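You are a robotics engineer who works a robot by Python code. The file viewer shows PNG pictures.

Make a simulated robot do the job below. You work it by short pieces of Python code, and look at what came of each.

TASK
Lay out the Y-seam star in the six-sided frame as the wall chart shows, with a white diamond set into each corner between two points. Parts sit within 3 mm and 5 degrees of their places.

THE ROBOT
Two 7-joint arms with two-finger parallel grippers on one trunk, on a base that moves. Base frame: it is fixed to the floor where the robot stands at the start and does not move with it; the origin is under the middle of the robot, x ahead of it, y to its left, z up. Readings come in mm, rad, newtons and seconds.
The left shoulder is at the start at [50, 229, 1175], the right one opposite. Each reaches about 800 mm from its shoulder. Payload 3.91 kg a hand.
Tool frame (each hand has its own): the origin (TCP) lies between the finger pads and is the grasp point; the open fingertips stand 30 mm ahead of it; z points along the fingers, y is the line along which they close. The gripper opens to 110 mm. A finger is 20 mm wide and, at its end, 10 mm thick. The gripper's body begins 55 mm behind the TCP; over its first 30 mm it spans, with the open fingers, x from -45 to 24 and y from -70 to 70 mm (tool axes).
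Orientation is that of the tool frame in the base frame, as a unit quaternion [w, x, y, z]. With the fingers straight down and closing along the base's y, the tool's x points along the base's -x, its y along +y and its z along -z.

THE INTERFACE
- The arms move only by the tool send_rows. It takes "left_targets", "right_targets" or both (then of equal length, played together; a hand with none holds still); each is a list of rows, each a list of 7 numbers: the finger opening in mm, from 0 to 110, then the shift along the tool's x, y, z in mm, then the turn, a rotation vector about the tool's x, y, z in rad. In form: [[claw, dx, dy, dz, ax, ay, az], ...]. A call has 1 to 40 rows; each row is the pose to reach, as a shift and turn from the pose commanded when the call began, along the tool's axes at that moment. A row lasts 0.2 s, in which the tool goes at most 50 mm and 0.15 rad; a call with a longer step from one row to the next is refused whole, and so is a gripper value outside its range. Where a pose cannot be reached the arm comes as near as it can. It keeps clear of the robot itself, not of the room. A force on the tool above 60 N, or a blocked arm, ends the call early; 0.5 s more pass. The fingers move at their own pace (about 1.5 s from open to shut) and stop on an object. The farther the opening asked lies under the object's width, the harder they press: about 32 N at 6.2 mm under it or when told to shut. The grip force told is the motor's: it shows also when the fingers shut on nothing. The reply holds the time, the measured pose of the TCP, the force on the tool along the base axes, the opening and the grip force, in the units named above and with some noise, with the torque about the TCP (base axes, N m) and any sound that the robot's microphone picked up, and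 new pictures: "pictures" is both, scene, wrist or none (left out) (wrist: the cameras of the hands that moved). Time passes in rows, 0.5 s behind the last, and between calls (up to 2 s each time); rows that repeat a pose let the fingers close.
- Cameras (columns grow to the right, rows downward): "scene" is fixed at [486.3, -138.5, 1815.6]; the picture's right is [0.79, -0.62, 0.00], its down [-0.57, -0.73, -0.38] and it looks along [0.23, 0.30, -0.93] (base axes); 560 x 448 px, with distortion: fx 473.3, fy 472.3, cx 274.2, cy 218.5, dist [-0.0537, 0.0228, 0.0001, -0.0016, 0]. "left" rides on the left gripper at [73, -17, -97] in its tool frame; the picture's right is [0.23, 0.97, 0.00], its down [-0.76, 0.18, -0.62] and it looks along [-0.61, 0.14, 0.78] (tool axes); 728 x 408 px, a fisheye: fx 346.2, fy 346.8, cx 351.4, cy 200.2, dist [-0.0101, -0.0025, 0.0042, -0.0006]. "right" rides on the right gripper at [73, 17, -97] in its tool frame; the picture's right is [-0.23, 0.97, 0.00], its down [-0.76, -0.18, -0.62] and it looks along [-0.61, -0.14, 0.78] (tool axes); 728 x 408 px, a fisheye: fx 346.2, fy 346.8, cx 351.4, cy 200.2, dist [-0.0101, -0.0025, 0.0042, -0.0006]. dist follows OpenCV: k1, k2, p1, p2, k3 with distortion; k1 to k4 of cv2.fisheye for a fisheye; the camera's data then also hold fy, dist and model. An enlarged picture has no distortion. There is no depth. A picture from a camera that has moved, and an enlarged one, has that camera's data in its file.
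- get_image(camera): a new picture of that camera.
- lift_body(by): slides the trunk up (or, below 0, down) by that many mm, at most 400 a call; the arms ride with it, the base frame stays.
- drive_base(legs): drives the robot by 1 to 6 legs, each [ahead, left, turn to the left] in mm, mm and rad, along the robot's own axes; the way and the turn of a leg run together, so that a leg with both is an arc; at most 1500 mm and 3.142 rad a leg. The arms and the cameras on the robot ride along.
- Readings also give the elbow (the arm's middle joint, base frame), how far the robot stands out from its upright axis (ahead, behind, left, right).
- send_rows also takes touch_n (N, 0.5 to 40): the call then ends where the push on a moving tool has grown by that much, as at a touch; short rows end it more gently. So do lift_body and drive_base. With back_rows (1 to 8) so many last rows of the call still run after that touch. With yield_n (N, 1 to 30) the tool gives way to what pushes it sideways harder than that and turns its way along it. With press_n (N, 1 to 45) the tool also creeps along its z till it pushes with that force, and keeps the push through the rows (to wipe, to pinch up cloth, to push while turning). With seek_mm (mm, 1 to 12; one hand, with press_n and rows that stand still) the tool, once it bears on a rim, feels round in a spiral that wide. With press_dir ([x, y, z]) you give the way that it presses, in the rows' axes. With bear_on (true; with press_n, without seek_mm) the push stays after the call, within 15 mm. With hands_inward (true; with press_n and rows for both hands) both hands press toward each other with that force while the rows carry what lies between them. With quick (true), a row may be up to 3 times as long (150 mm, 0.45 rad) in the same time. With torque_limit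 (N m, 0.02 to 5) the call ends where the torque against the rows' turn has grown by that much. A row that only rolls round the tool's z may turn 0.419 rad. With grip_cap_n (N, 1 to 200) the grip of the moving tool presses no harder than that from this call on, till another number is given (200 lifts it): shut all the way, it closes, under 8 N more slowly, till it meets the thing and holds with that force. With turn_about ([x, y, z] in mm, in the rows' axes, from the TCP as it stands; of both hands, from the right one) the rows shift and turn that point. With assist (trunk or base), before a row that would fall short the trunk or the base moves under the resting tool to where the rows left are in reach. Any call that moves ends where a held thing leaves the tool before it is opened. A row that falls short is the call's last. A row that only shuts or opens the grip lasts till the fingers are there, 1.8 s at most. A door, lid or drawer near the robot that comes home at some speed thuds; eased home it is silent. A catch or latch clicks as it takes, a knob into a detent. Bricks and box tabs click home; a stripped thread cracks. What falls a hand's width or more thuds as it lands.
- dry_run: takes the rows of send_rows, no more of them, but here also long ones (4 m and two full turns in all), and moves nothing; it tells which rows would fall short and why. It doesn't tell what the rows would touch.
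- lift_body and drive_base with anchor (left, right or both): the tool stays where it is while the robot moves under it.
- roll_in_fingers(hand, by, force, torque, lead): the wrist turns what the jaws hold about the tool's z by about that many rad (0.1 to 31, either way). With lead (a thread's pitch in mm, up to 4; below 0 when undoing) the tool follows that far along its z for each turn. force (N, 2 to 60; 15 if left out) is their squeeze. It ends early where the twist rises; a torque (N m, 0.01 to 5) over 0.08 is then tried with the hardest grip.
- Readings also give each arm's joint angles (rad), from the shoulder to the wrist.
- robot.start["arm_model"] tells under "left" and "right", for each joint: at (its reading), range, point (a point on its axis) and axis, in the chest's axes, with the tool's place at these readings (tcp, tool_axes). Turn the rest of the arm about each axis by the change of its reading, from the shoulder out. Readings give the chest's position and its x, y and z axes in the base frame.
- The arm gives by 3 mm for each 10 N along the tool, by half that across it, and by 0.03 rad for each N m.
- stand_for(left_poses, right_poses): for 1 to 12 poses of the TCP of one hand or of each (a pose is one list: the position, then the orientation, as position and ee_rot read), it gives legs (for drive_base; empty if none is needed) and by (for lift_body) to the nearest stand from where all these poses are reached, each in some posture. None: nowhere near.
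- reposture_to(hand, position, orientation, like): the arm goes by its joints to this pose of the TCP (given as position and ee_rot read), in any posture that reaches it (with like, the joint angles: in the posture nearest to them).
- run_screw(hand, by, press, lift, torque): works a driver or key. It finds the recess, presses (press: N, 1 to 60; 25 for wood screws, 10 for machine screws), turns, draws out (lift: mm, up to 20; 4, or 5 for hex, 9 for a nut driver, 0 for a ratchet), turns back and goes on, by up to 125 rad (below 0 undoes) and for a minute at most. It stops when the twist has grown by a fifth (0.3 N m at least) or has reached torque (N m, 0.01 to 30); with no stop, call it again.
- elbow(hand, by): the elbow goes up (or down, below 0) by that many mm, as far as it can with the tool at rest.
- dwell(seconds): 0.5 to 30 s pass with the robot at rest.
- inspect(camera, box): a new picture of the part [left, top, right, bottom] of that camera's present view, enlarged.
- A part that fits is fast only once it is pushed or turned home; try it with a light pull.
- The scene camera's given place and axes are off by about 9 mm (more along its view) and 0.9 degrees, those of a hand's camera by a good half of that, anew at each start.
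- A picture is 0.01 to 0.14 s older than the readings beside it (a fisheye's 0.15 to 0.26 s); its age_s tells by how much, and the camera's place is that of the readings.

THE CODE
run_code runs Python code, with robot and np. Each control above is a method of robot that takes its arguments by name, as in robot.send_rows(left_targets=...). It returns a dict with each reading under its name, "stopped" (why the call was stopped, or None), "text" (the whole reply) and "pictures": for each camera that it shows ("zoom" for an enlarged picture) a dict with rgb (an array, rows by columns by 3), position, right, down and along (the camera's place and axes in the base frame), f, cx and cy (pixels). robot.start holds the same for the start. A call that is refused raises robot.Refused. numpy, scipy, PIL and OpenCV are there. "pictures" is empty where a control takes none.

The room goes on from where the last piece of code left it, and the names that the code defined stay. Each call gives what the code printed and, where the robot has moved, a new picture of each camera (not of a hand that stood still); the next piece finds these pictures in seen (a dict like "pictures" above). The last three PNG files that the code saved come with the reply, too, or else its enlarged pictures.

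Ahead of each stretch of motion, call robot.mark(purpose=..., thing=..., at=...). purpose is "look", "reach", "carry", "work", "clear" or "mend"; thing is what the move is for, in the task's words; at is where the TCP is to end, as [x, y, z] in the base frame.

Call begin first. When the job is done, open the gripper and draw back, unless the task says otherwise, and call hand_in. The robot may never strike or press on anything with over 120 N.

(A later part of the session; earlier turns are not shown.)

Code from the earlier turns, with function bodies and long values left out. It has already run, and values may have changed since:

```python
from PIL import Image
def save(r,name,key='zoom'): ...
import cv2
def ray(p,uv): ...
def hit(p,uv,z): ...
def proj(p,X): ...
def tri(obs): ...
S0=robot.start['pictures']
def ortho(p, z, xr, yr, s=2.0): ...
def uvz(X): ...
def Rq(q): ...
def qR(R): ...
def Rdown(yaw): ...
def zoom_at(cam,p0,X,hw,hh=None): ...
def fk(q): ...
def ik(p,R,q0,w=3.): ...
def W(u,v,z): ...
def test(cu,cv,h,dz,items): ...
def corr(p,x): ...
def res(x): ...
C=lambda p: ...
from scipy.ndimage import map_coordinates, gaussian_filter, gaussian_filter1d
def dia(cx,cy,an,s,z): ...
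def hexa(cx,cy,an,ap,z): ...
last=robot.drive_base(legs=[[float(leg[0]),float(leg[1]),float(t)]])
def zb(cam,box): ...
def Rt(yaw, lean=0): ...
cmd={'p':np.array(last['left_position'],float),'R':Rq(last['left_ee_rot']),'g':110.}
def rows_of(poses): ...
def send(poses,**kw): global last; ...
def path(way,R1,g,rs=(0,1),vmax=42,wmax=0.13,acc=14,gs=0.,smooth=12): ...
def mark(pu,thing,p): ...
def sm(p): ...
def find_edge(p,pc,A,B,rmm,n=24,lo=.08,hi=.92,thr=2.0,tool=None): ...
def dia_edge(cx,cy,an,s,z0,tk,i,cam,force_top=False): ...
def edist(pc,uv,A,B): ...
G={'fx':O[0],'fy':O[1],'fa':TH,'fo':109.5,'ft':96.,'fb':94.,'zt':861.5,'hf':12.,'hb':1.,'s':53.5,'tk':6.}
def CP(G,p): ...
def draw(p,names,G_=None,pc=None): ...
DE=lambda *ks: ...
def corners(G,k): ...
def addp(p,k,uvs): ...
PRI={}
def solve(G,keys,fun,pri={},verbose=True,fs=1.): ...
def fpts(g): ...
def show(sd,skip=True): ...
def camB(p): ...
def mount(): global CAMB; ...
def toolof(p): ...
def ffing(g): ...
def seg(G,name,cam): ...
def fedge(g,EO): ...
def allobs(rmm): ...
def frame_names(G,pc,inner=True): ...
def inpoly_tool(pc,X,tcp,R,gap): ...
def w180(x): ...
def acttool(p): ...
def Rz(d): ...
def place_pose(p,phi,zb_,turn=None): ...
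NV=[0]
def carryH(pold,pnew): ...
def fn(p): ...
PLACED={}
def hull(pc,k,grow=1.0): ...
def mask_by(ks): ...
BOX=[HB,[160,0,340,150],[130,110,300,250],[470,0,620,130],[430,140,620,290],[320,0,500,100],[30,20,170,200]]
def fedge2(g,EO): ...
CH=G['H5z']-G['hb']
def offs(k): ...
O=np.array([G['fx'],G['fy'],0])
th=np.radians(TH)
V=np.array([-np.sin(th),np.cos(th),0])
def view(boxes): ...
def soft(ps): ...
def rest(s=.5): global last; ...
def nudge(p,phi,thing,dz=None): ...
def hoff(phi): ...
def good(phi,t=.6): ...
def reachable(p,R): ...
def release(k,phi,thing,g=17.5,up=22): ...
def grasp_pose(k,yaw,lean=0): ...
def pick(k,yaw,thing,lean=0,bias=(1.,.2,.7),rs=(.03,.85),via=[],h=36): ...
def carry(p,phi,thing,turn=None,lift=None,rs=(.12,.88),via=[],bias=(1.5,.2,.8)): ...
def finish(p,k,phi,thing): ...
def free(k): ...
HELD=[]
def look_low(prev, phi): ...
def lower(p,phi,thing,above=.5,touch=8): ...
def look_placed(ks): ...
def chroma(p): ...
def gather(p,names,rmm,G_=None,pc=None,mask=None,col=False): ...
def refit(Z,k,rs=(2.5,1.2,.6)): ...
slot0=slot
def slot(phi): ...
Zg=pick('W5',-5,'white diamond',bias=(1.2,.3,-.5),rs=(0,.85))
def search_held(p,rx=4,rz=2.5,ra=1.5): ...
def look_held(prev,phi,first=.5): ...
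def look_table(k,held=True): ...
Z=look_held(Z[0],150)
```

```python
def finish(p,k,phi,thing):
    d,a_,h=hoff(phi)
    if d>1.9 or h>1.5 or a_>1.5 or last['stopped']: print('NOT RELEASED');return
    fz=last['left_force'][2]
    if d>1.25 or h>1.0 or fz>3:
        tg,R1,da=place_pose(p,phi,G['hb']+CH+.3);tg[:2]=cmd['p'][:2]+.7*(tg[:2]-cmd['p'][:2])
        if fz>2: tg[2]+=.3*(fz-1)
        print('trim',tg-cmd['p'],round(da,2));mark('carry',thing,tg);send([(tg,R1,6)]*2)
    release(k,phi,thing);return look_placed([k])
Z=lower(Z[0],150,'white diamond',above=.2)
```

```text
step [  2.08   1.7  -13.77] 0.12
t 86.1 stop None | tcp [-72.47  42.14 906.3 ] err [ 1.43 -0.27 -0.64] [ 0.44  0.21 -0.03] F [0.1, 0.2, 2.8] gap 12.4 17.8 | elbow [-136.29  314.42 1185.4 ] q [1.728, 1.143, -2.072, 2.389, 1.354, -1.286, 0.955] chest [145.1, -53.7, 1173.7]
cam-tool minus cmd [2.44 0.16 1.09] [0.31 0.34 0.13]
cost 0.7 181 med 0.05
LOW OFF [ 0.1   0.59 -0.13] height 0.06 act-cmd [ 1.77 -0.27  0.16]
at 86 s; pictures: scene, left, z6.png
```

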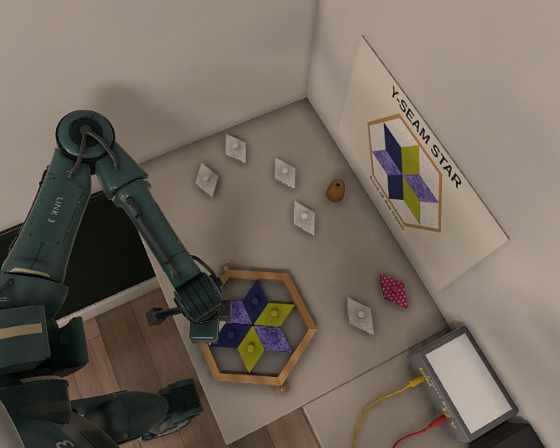

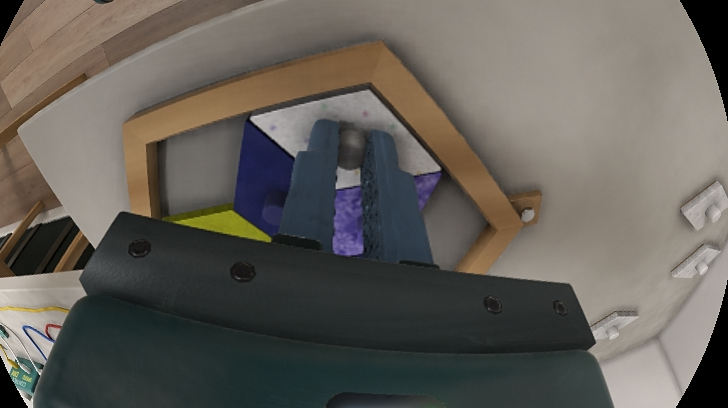

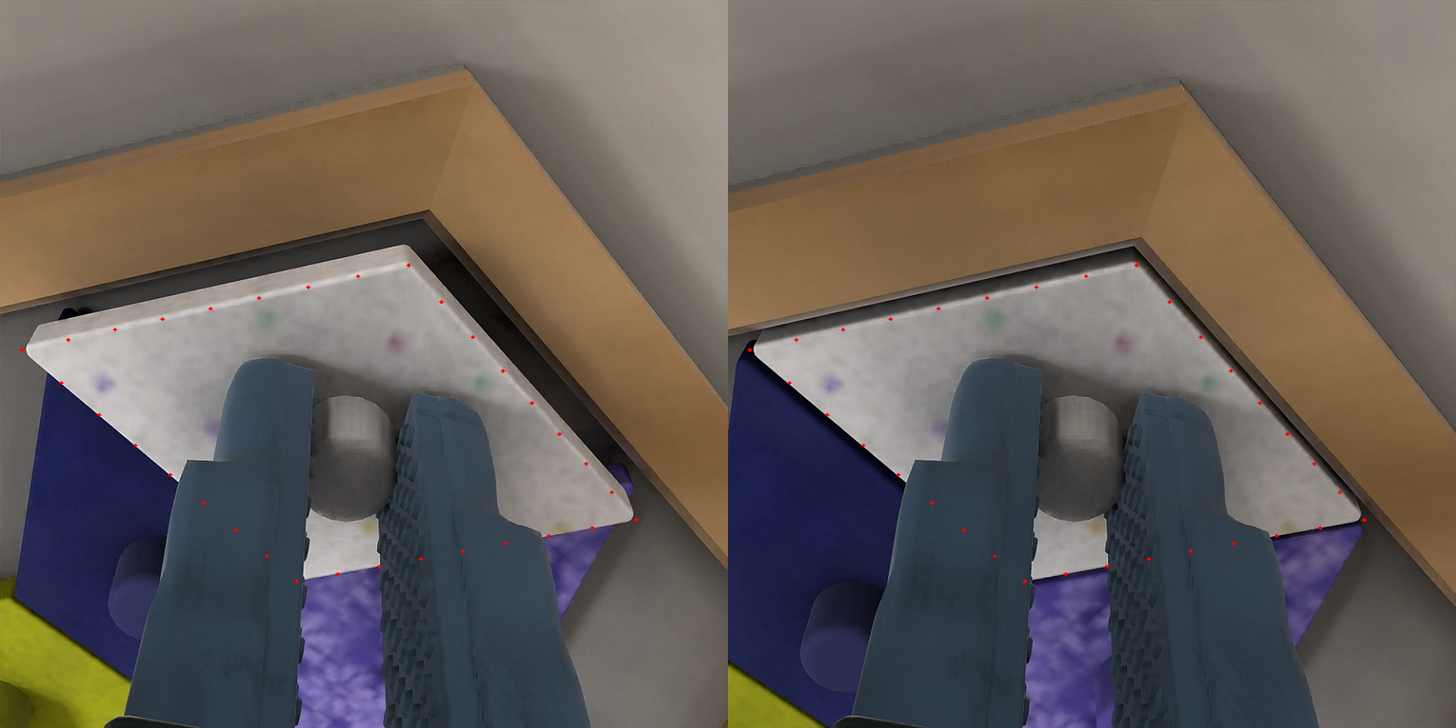

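```python
def refit(Z,k,rs=(2.,1.,.6)):
    g=dict(G)
    for rmm in rs:
        EO=[]
        for p in Z[:6]: EO+=gather(p,free(k),rmm,G_=g,mask=mask_by(list(PLACED)+HELD),col=True)
        if sum(len(e[2]) for e in EO)<8: print(k,'not measurable');return
        solve(g,[k+c_ for c_ in 'xya'],lambda g:fedge(g,EO),{k+c_:(G[k+c_],1.) for c_ in 'xya'},verbose=False,fs=3 if rmm>1.5 else 1)
    G.update(g);print(k,offs(k),'n',sum(len(e[2]) for e in EO),'med',np.median(abs(fedge(G,EO))).round(2))
Zp=finish(Z[0],'W5',150,'white diamond')
Zg=pick('W4',-2,'white diamond',bias=(1.,-.3,-1.))
Z=carry(Zg[0],-30,'white diamond',bias=(2,-.1,0))
```

```text
t 87.7 stop None | tcp [-74.14  42.29 929.5 ] err [-0.17  0.23  0.56] [ 0.37  0.36 -0.03] F [-0.4, -0.2, 0.3] gap 27.9 0.2 | elbow [-144.38  323.12 1193.  ] q [1.777, 1.168, -2.03, 2.414, 1.426, -1.337, 0.941] chest [145.2, -53.6, 1173.7]
cam-tool minus cmd [0.23 0.58 0.2 ] [ 0.24  0.36 -0.01]
cost 3.1 210 med 0.06
G2 [-1.22  0.83  0.25] n 18 med 0.08
G1 not measurable
P2 not measurable
N2 not measurable
N1 [ 0.07  0.32 -0.04] n 41 med 0.11
P1 not measurable
14 every row is in reach
t 91.8 stop None | tcp [201.37 164.87 901.6 ] err [-0.73 -0.58 -0.95] [0.01 0.11 0.01] F [-0.5, -0.2, -0.2] gap 12.4 19.2 | elbow [ -72.24  257.1  1177.9 ] q [1.634, 0.855, -1.981, 1.133, 1.77, -1.265, 0.36] chest [145.1, -53.1, 1171.8]
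cam-tool minus cmd [-0.3   0.66  0.04] [0.06 0.01 0.02]
search (np.float64(9.806965050973918), array([-0.81,  0.87,  1.  ]), np.float64(4.440892098500626e-16))
cost 0.6 86 med 0.04
top centre in tool [-0.28 -0.07 32.99]
14 turn -30.4 every row is in reach
t 94.7 stop None | tcp [ 68.9  -42.67 921.8 ] err [-0.13 -1.12  0.57] [ 0.22  0.53 -0.13] F [1.1, 0.2, 0.1] gap 12.4 19.1 | elbow [ -45.46  220.17 1199.7 ] q [1.716, 0.709, -1.953, 1.796, 1.623, -1.272, 0.646] chest [145.7, -53.2, 1172.4]
cam-tool minus cmd [ 1.51 -0.44  1.81] [ 0.24  0.44 -0.06]
search (np.float64(11.533441692509413), array([-0.22,  0.05,  0.5 ]), np.float64(2.220446049250313e-16))
cost 2.8 407 med 0.06
view [ 0.5  -0.2   1.04 -0.73  1.98 -0.55] OFF [0.04 0.22 0.07] height 14.97 act-cmd [2.14 0.07 0.92] in tool [-0.14 -0.07 32.64]
{0: (30, -0.01), 1: (30, 0.01), 2: (15, -0.02), 3: (10, 0.0)}
at 95 s; pictures: scene, left, z4.png, z2.png, z3.png
```

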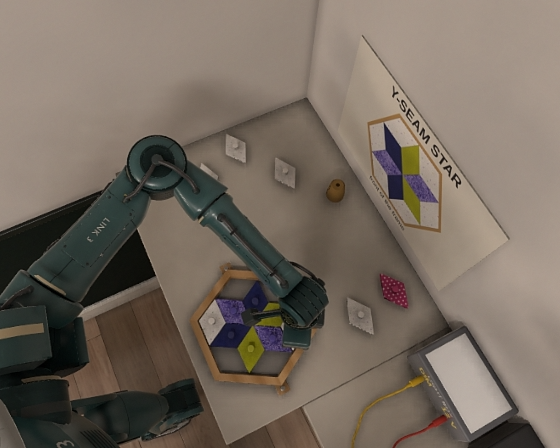

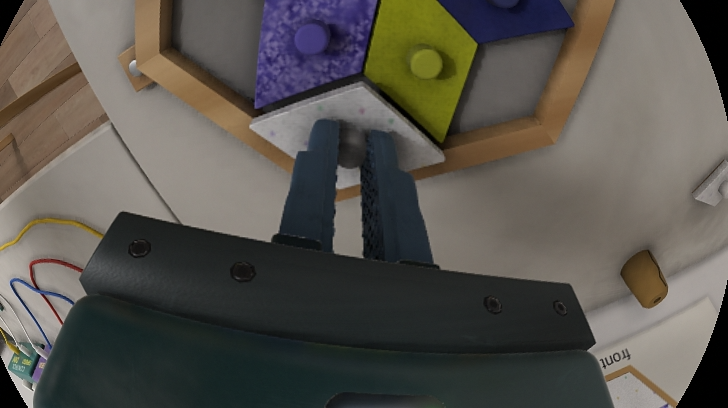

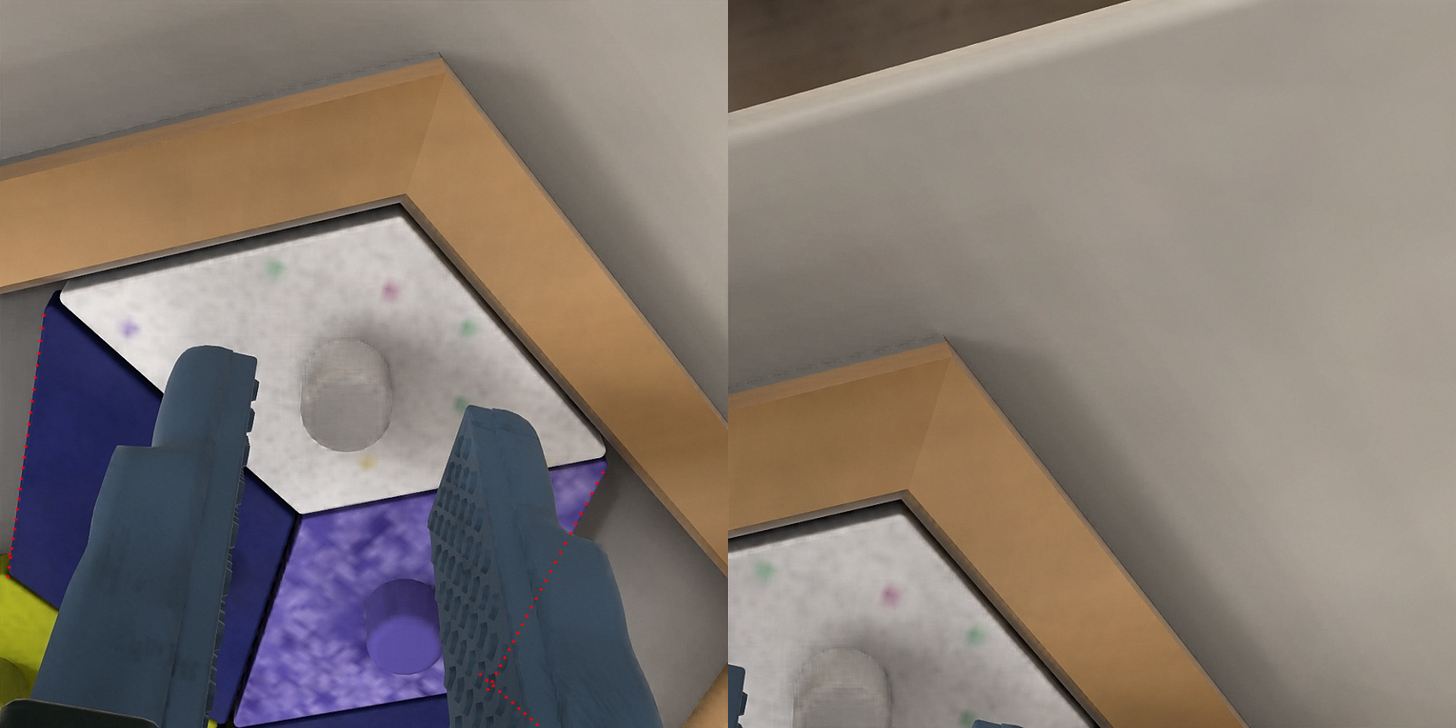

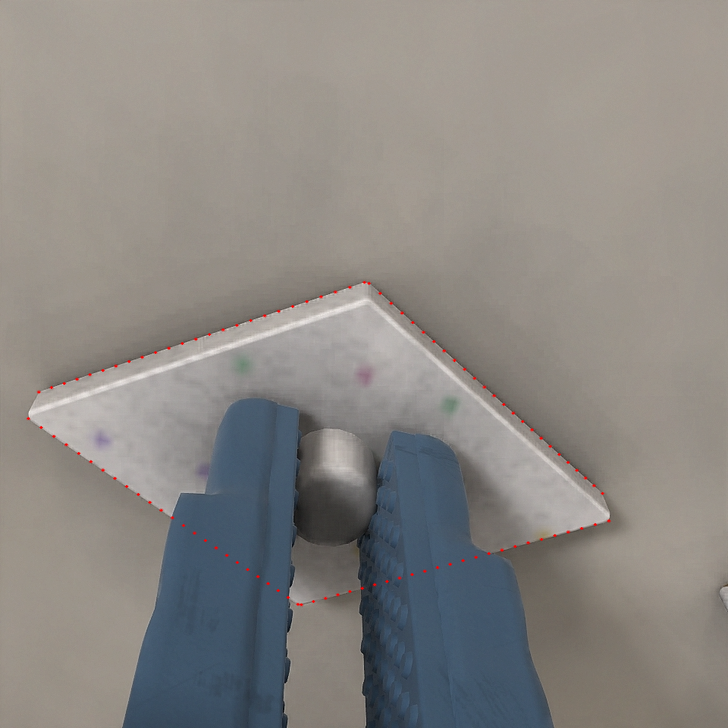

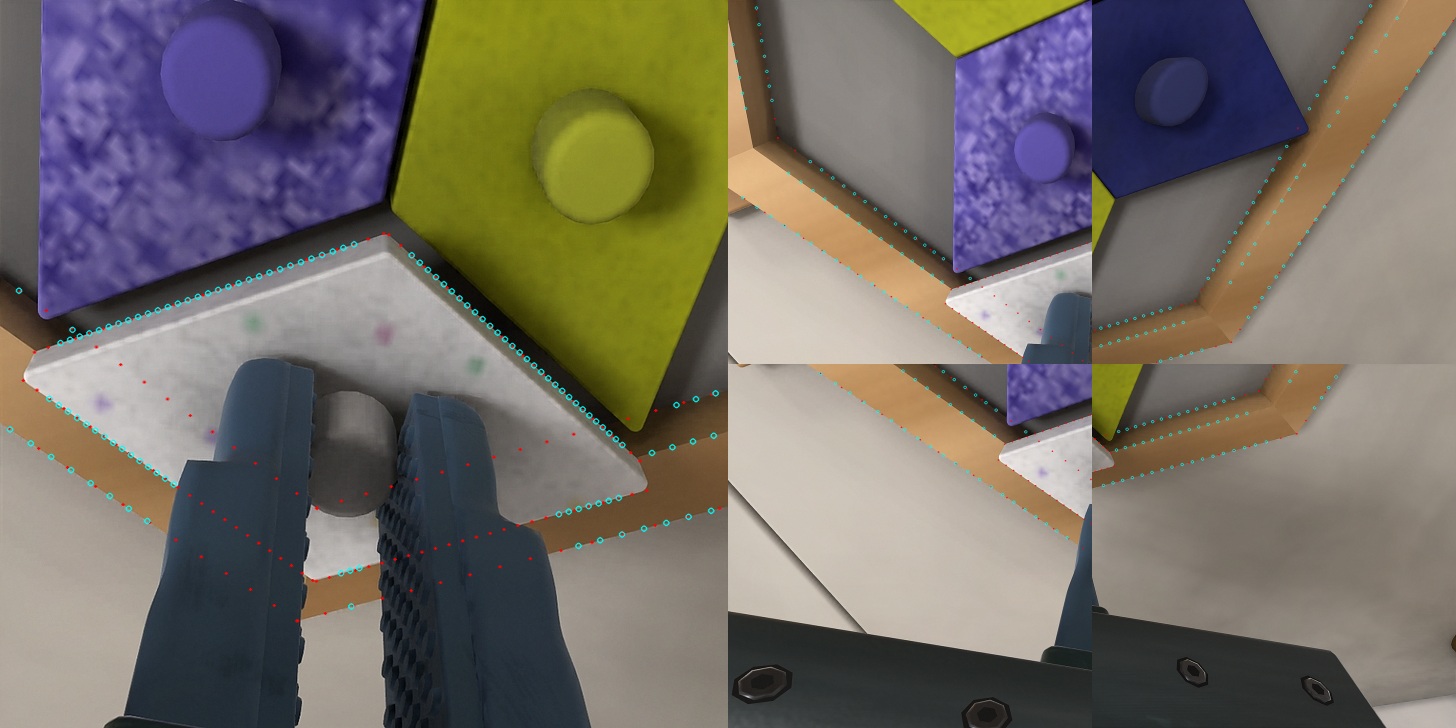

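```python
def neighbours(Z):
    HELD.append('H')
    for k in PLACED:
        if k[0]!='W' and free(k): refit(Z,k)
    HELD.clear()
def slipped(a_,b_):
    # shift of the white face between two pictures of the hand camera, in px
    pc=CP(G,b_);T=dia(G['Hx'],G['Hy'],G['Ha'],G['s']-6,G['zt']+G['Hz']+G['tk']);M=np.zeros((728,728),np.uint8);cv2.fillConvexPoly(M,proj(pc,T).astype(np.int32),1)
    I=b_['rgb'].astype(float);M=cv2.erode((M&(gaussian_filter(I[...,2]-I[...,0],2)<14)).astype(np.uint8),np.ones((15,15),np.uint8))>0
    hp=lambda p:(lambda g:gaussian_filter(g,2)-gaussian_filter(g,5))(np.log(p['rgb'].mean(2)+5))
    A,B=hp(a_),hp(b_);sc={(i,j):np.corrcoef(np.roll(A,(i,j),(0,1))[M],B[M])[0,1] for i in range(-6,7) for j in range(-6,7)}
    s=max(sc,key=sc.get);print('face shift',s,round(sc[s],2));return np.hypot(*s)>2.5 or sc[s]<.4
def setin(Zh,k,phi):
    global Z,Zp
    neighbours(Zh);Z=lower(Zh[0],phi,'white diamond',above=.3)
    if not slipped(Zh[0],Z[0]): Zp=finish(Z[0],k,phi,'white diamond')
setin(Z,'W4',-30)
```

```text
G2 not measurable
G1 [ 0.38 -0.04 -0.04] n 70 med 0.15
P2 [-0.61 -0.    0.31] n 75 med 0.13
N2 [ 0.4  -0.62  0.03] n 32 med 0.03
N1 not measurable
P1 not measurable
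step [  0.06  -0.32 -14.67] -0.07
t 96.5 stop None | tcp [ 70.3  -42.07 907.1 ] err [ 1.3  -0.5   0.53] [ 0.22  0.53 -0.06] F [-1.2, -0.4, 0.9] gap 12.4 18.9 | elbow [ -42.97  215.69 1195.  ] q [1.698, 0.7, -1.983, 1.785, 1.606, -1.236, 0.649] chest [145.6, -53.1, 1172.9]
cam-tool minus cmd [0.03 0.73 2.09] [0.24 0.35 0.06]
cost 1.5 240 med 0.04
LOW OFF [-0.42  0.77  0.06] height 0.05 act-cmd [1.71 0.84 0.68]
face shift (0, 0) 0.98
t 98.3 stop None | tcp [ 70.34 -42.26 927.9 ] err [ 1.3  -0.7  -0.67] [ 0.19  0.17 -0.01] F [0.7, 0.1, -0.8] gap 27.9 0.0 | elbow [ -52.26  219.44 1204.3 ] q [1.733, 0.714, -1.957, 1.805, 1.63, -1.274, 0.648] chest [145.8, -53.2, 1172.9]
cam-tool minus cmd [ 1.39  0.43 -0.37] [ 0.19  0.16 -0.04]
cost 1.9 248 med 0.05
G2 not measurable
G1 [ 0.38 -0.04  0.15] n 38 med 0.11
P2 [-0.62 -0.01  0.34] n 33 med 0.18
N2 [ 0.41 -0.6  -0.01] n 33 med 0.04
N1 not measurable
P1 not measurable
at 98 s; pictures: scene, left, z6.png, z4.png
```

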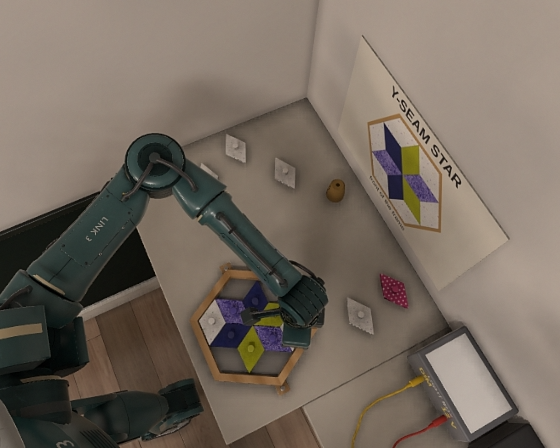

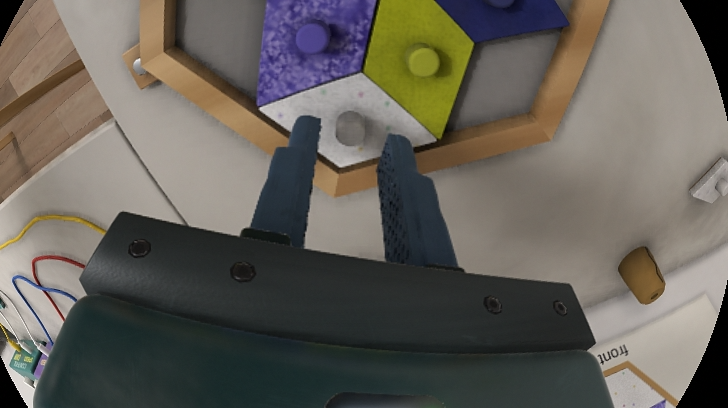

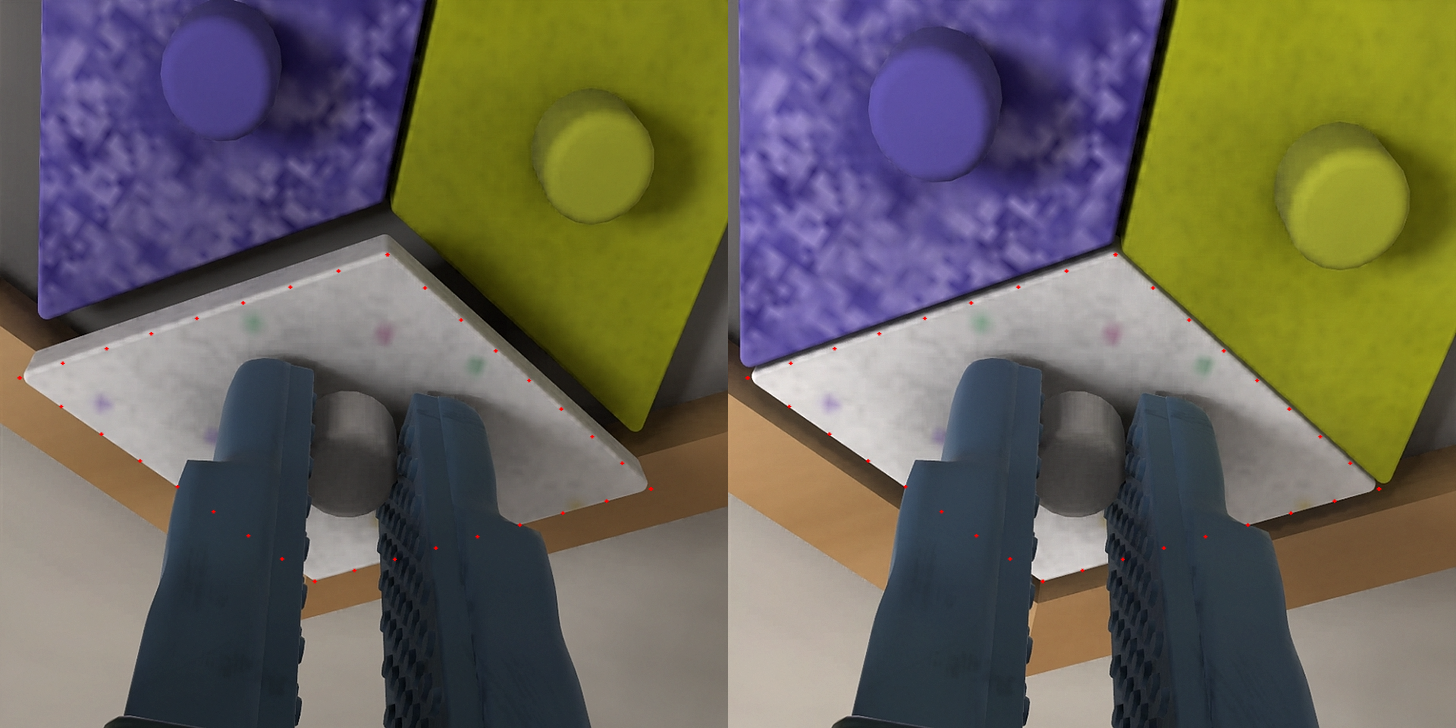

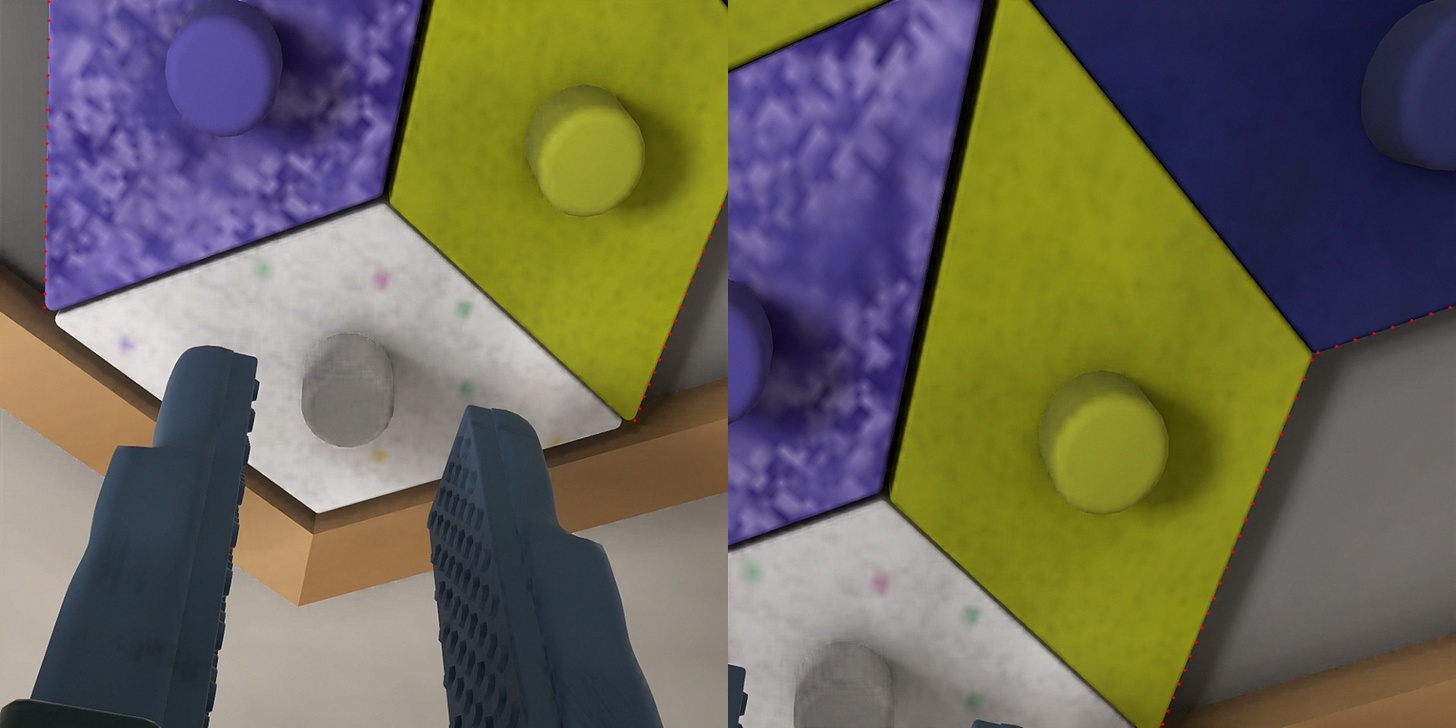

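```python
G['G2x'],G['G2y']=slot0(-120)[0]+[-.3,.2]
Zg=pick('W6',2,'white diamond',bias=(.8,-.5,-.8))
Z=carry(Zg[0],-150,'white diamond',bias=(1.5,-.5,.6))
```

```text
11 every row is in reach
t 101.5 stop None | tcp [205.19 -79.18 902.6 ] err [ 0.17 -1.43  0.25] [0.12 0.1  0.04] F [0.3, -0.1, 0.4] gap 12.5 17.3 | elbow [ -10.03  115.25 1170.3 ] q [1.578, 0.354, -1.897, 1.016, 1.754, -1.302, 0.827] chest [145.7, -53.2, 1172.1]
cam-tool minus cmd [ 0.71 -1.18 -0.28] [-0.07  0.18 -0.06]
search (np.float64(8.789762737734858), array([-1.51, -0.49,  0.01]), np.float64(-0.2999999999999998))
cost 0.4 86 med 0.06
top centre in tool [ 1.41 -0.08 33.67]
15 turn 23.4 every row is in reach
t 104.6 stop None | tcp [-72.34 -39.63 922.1 ] err [-0.41  0.48  0.79] [ 0.11  0.01 -0.3 ] F [0.3, -1.2, 0.0] gap 12.5 17.9 | elbow [ -62.99  241.49 1219.3 ] q [1.815, 0.787, -2.075, 2.325, 1.473, -1.216, 2.108] chest [145.7, -53.2, 1171.9]
cam-tool minus cmd [1.34 0.7  2.3 ] [ 0.11  0.05 -0.1 ]
search (np.float64(12.869563480372175), array([-0.21,  0.  ,  0.5 ]), np.float64(-0.2999999999999998))
cost 1.1 412 med 0.05
view [-0.69 -0.31  1.02 -0.62  0.14  0.47] OFF [ 0.51  1.01 -0.24] height 14.73 act-cmd [2.03 0.4  1.35] in tool [ 1.5  -0.02 33.39]
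{0: (30, 0.0), 1: (30, -0.01), 2: (14, 0.01), 3: (11, -0.02)}
at 105 s; pictures: scene, left, z2.png, z3.png
```

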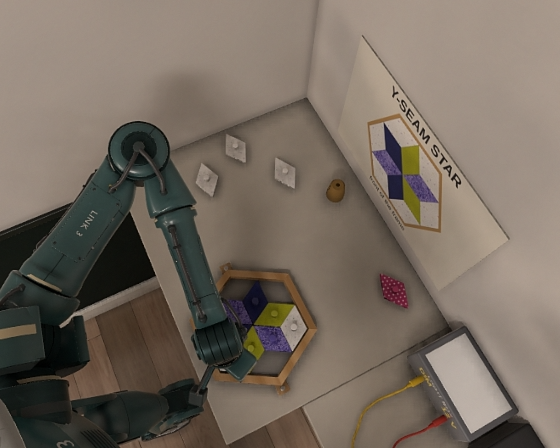

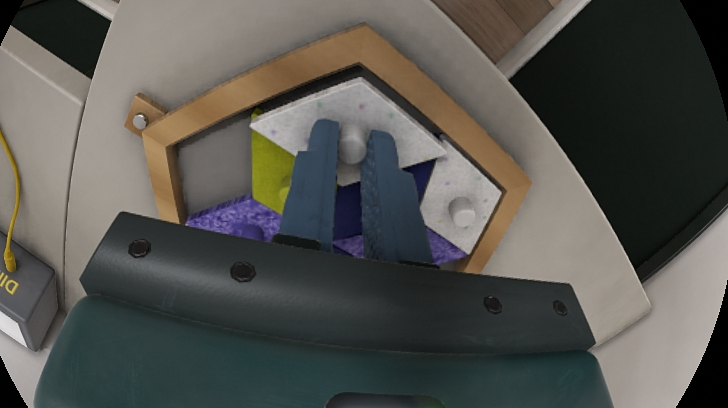

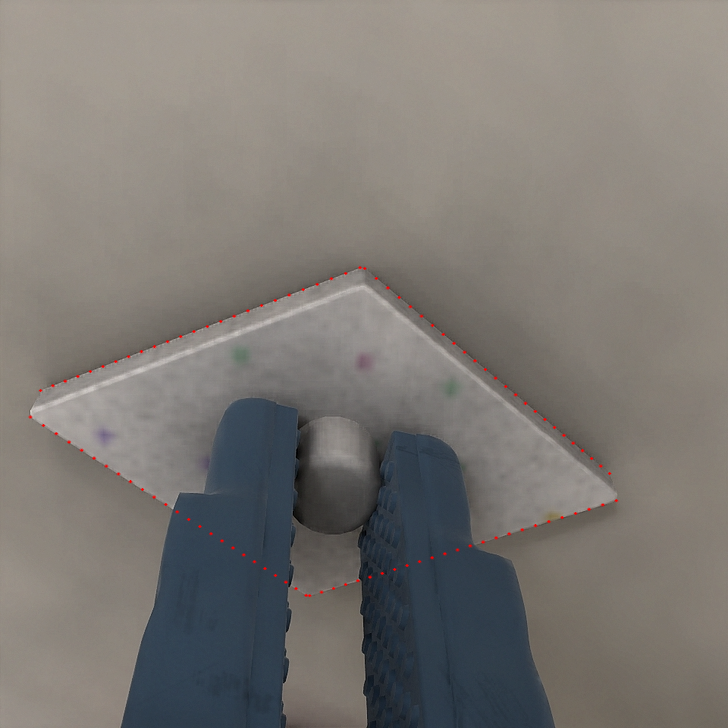

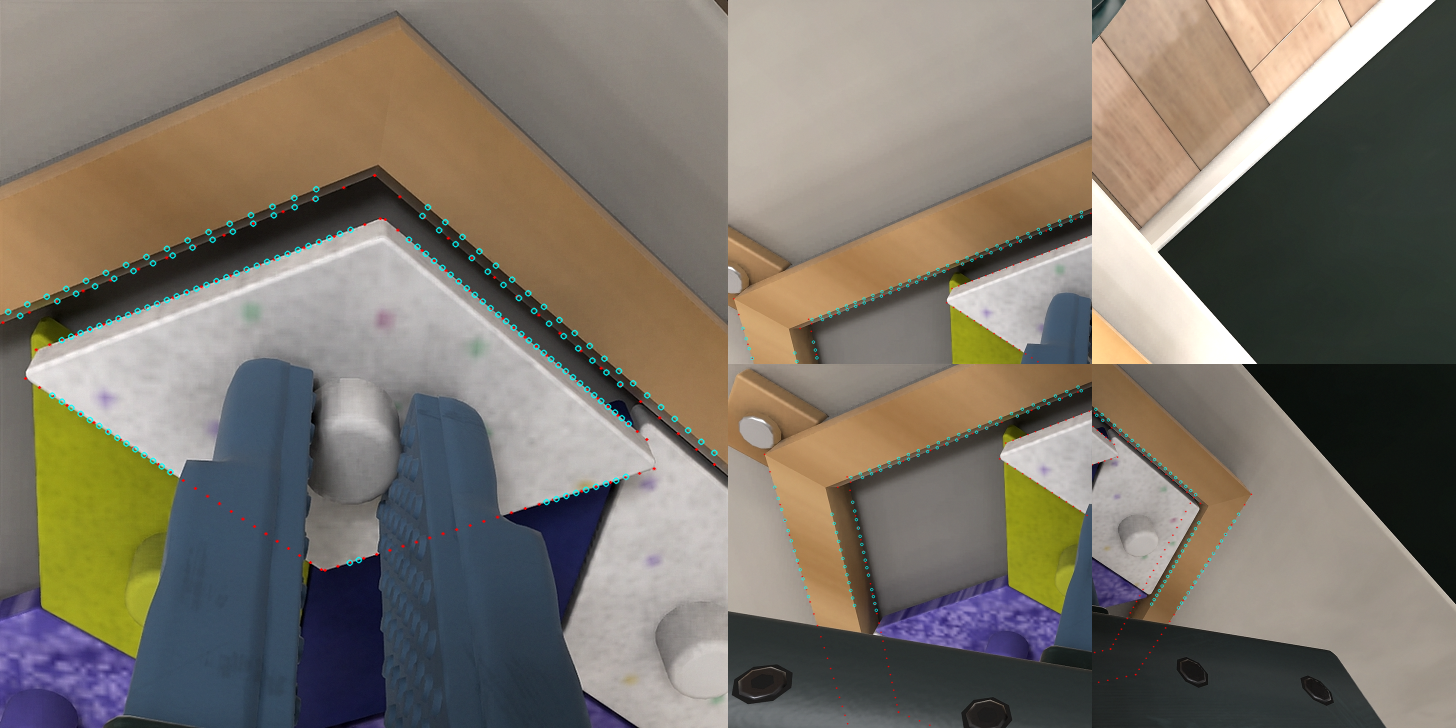

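```python
setin(Z,'W6',-150)
```

```text
G2 [-0.25  0.04  0.33] n 33 med 0.11
G1 not measurable
P2 [-0.73 -0.13  0.44] n 18 med 0.06
N2 not measurable
N1 not measurable
P1 not measurable
step [ -0.47  -1.04 -14.43] 0.24
t 106.4 stop None | tcp [-71.71 -41.13 908.  ] err [ 0.36 -0.08  1.12] [0.1  0.13 0.14] F [0.0, 0.4, 1.8] gap 12.5 18.5 | elbow [ -60.35  235.81 1212.5 ] q [1.777, 0.768, -2.089, 2.309, 1.428, -1.199, 2.135] chest [145.6, -53.1, 1171.9]
cam-tool minus cmd [ 1.67 -0.83  1.57] [0.14 0.11 0.07]
cost 0.5 183 med 0.05
LOW OFF [-0.26 -1.09  0.26] height 0.45 act-cmd [ 1.78 -0.69  1.5 ]
face shift (0, 0) 0.94
t 108.0 stop None | tcp [-71.61 -42.54 928.7 ] err [ 0.16 -1.48 -0.18] [0.1  0.13 0.14] F [-1.0, 0.4, -0.1] gap 28.0 0.2 | elbow [ -65.9   239.33 1220.1 ] q [1.819, 0.782, -2.053, 2.327, 1.492, -1.232, 2.121] chest [145.7, -53.2, 1171.9]
cam-tool minus cmd [-0.07 -1.36 -0.26] [0.16 0.06 0.09]
cost 1.7 215 med 0.06
G2 [-0.29  0.17  0.26] n 39 med 0.09
G1 not measurable
P2 [-1.47 -0.97  0.47] n 19 med 0.08
N2 not measurable
N1 not measurable
P1 not measurable
at 108 s; pictures: scene, left, z6.png, z4.png
```

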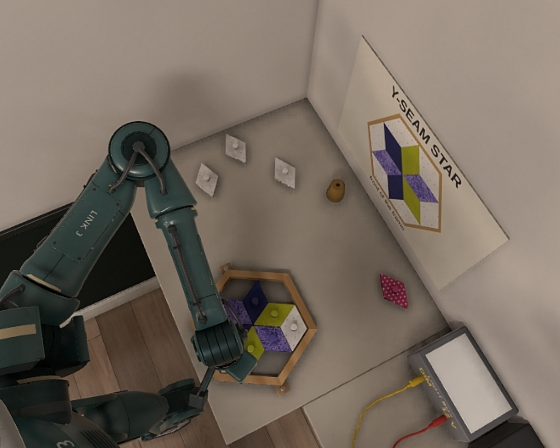

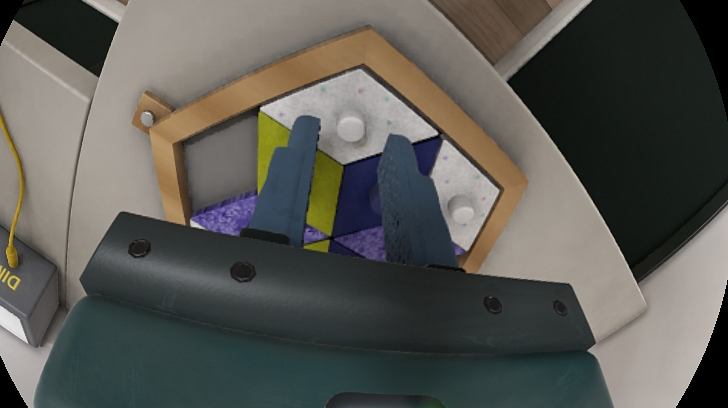

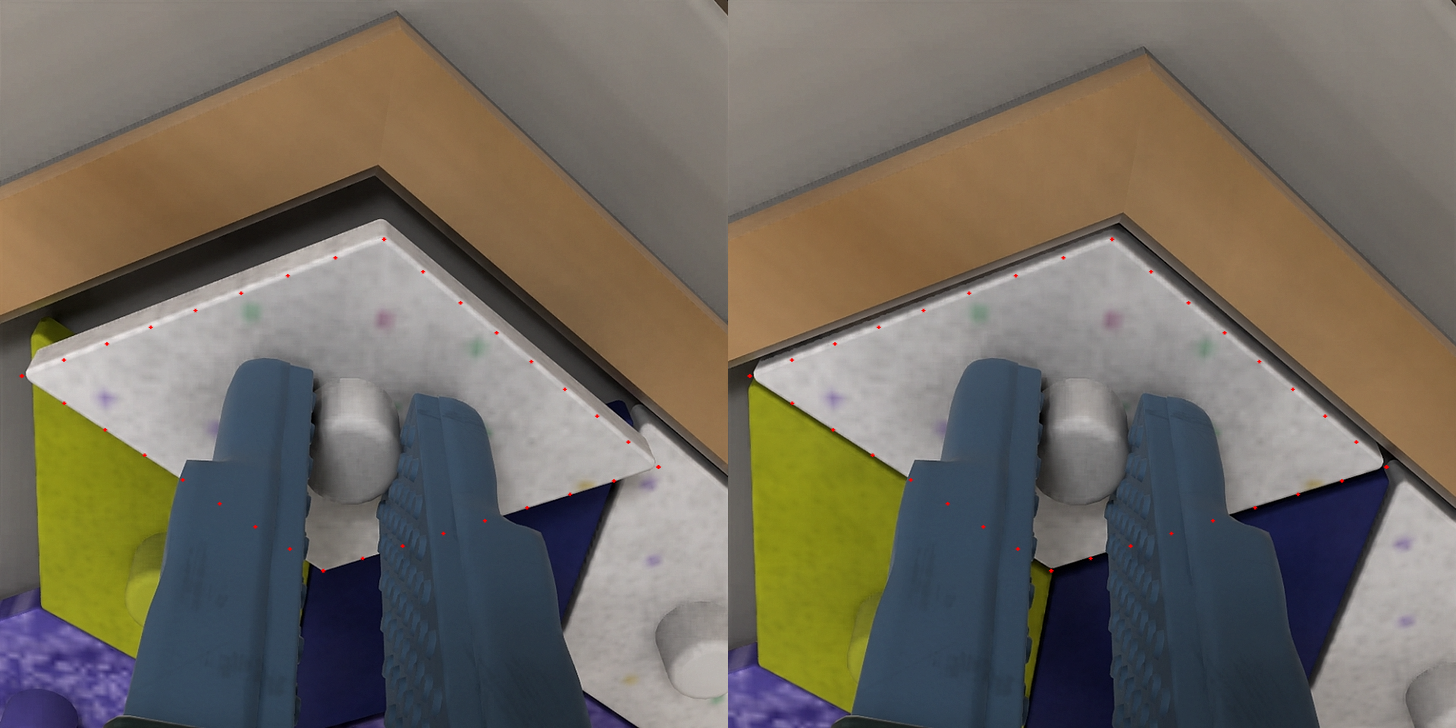

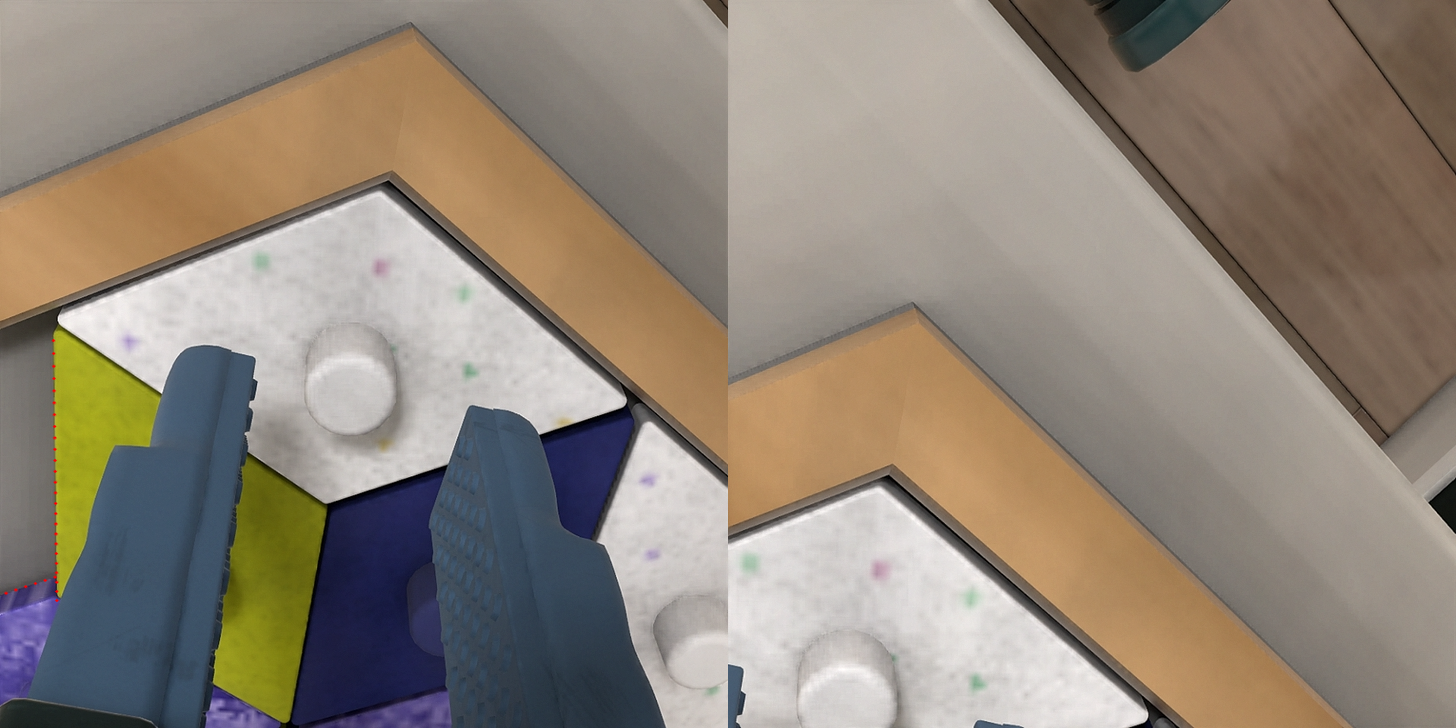

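```python
def scene_view():
    NV[0]+=1;v='s%d_'%NV[0];Zs=[]
    for j in range(6): G[v+str(j)]=0.;PRI[v+str(j)]=(0,1)
    for i in range(6):
        an=th+np.radians(30+60*i);p=zoom_at('scene',CP(G,S0['scene']),O+[70*np.cos(an),70*np.sin(an),874],45,36);p['cam']='scene';p['view']=v;Zs.append(p)
    for rmm in (1.5,.8):
        EO=[]
        for p in Zs: EO+=gather(p,[('fo',i) for i in range(6)],rmm)
        solve(G,[v+str(j) for j in range(6)],lambda g:fedge(g,EO),PRI,verbose=rmm<1)
    return Zs
def scene_star():
    Zs=scene_view()
    for k in PLACED:
        if k[0]!='W' and free(k): refit(Zs,k)
    return Zs
G['P2x'],G['P2y']=slot0(-60)[0]+[-.7,-.1]
Zg=pick('W2',90,'white diamond',lean=10,bias=(.5,1.5,-.8),rs=(.05,.85))
Zs=scene_star()
Z=carry(Zg[0],-90,'white diamond',turn=-96,lift=np.array([0,0,48.])-V*9,bias=(1.8,-.3,.8),rs=(.1,.92))
```

```text
18 every row is in reach
t 112.9 stop None | tcp [141.38 388.48 901.3 ] err [ 1.29 -1.12 -1.75] [-0.02  0.25 -0.1 ] F [-0.4, 0.1, 0.6] gap 12.5 18.8 | elbow [-141.26  328.18 1181.4 ] q [1.712, 1.175, -2.115, 1.042, 1.653, -1.253, 1.593] chest [146.1, -54.0, 1172.2]
cam-tool minus cmd [ 2.57 -0.15 -0.96] [ 0.1   0.36 -0.03]
search (np.float64(7.509831570459244), array([ 2.28, -0.6 , -0.54]), np.float64(-0.2999999999999998))
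cost 0.6 71 med 0.02
top centre in tool [ 0.46 -0.14 34.89]
cost 10.0 317 med 0.12
G2 [-0.25  0.06  0.36] n 43 med 0.1
G1 [0.7  0.32 0.08] n 41 med 0.08
P2 [-0.49  0.14  0.25] n 39 med 0.16
N2 [ 0.56 -0.33 -0.02] n 92 med 0.06
P1 [ 0.31  0.88 -0.13] n 41 med 0.1
21 turn -95.4 every row is in reach
t 117.2 stop None | tcp [ -7.68 -83.01 921.8 ] err [-0.27 -0.88 -0.09] [-0.18  0.16 -0.03] F [-1.1, 0.4, 0.1] gap 12.4 18.9 | elbow [ -41.45  201.8  1215.5 ] q [1.765, 0.646, -2.011, 2.154, 1.34, -1.216, 1.609] chest [145.3, -52.7, 1173.4]
cam-tool minus cmd [ 0.78 -0.58  0.94] [-0.1   0.22  0.06]
search (np.float64(12.34295233678849), array([ 0.,  0., -0.]), np.float64(2.220446049250313e-16))
cost 3.2 317 med 0.05
view [-0.41 -0.09  0.41 -1.26  1.52 -0.26] OFF [-0.81 -0.77  0.16] height 13.39 act-cmd [ 1.03 -0.86  0.71] in tool [ 0.46 -0.13 35.11]
{0: (7, 0.05), 1: (30, -0.01), 2: (30, 0.01), 3: (3, -0.18)}
at 117 s; pictures: scene, left, z2.png, z3.png
```

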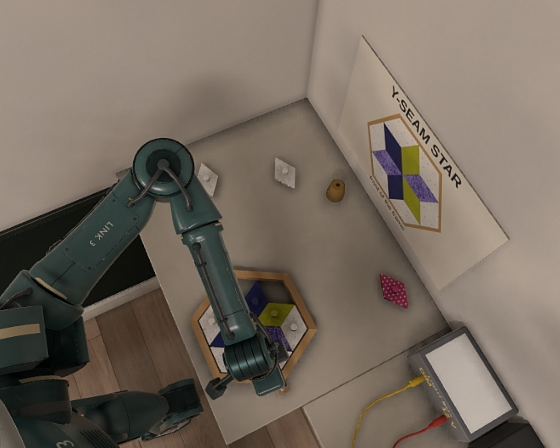

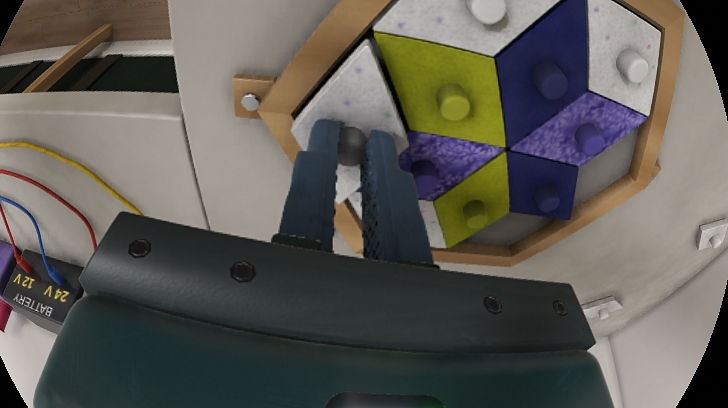

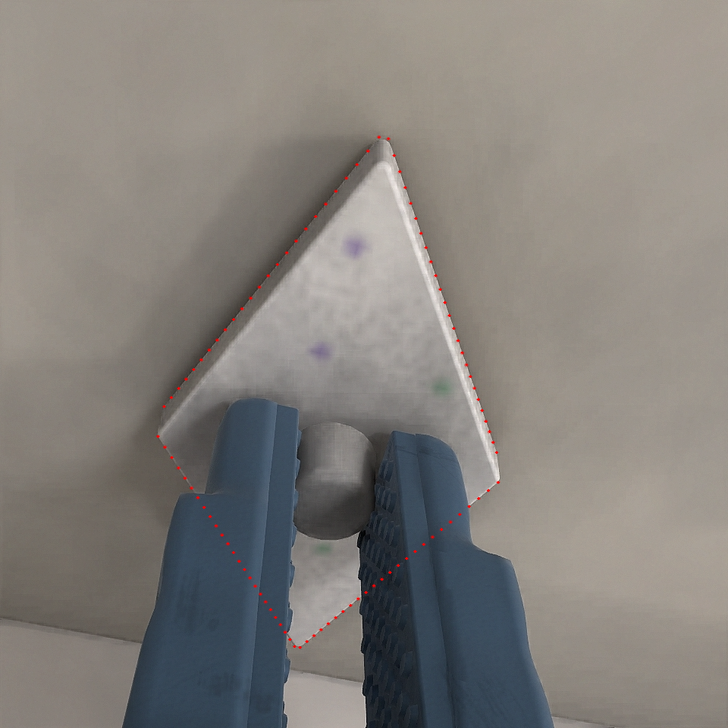

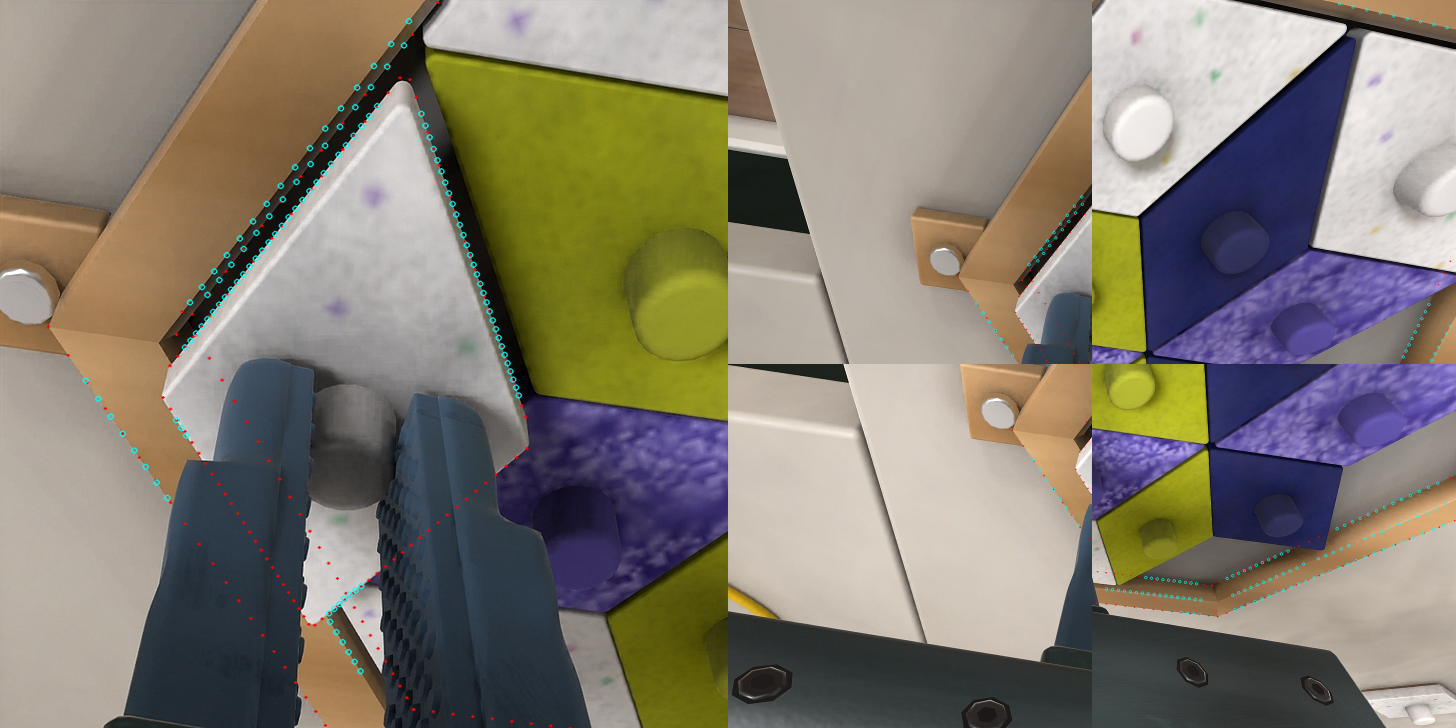

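```python
def setin(Zh,k,phi):
    global Z,Zp
    Z=lower(Zh[0],phi,'white diamond',above=.3)
    if not slipped(Zh[0],Z[0]): Zp=finish(Z[0],k,phi,'white diamond')
setin(Z,'W2',-90)
```

```text
step [  0.81   0.79 -13.09] -0.16
t 119.0 stop None | tcp [ -6.35 -81.09 908.2 ] err [ 0.62 -0.06 -0.59] [-0.08  0.15  0.25] F [0.1, 0.5, 0.5] gap 12.4 18.7 | elbow [ -36.6   203.04 1205.3 ] q [1.735, 0.644, -2.026, 2.143, 1.304, -1.201, 1.614] chest [145.3, -52.7, 1173.4]
cam-tool minus cmd [ 0.65  0.6  -0.11] [-0.12  0.25  0.34]
cost 2.0 134 med 0.06
LOW OFF [0.29 0.73 0.17] height 0.23 act-cmd [ 1.32 -0.13  0.64]
face shift (0, 0) 0.98
t 120.7 stop None | tcp [ -8.06 -82.68 932.4 ] err [-1.38 -1.26  1.61] [-0.18  0.16  0.13] F [0.6, 0.1, 0.4] gap 27.8 0.1 | elbow [ -41.    203.53 1215.3 ] q [1.775, 0.656, -1.99, 2.157, 1.365, -1.236, 1.592] chest [145.3, -52.7, 1173.4]
cam-tool minus cmd [ 0.74 -0.26  1.87] [0.04 0.18 0.29]
cost 1.1 193 med 0.03
G2 not measurable
G1 [ 0.18 -0.27  0.7 ] n 20 med 0.21
P2 not measurable
N2 [-0.01 -0.71  0.01] n 32 med 0.06
N1 not measurable
P1 [-0.13  0.4  -0.09] n 27 med 0.06
at 121 s; pictures: scene, left, z6.png, z4.png
```

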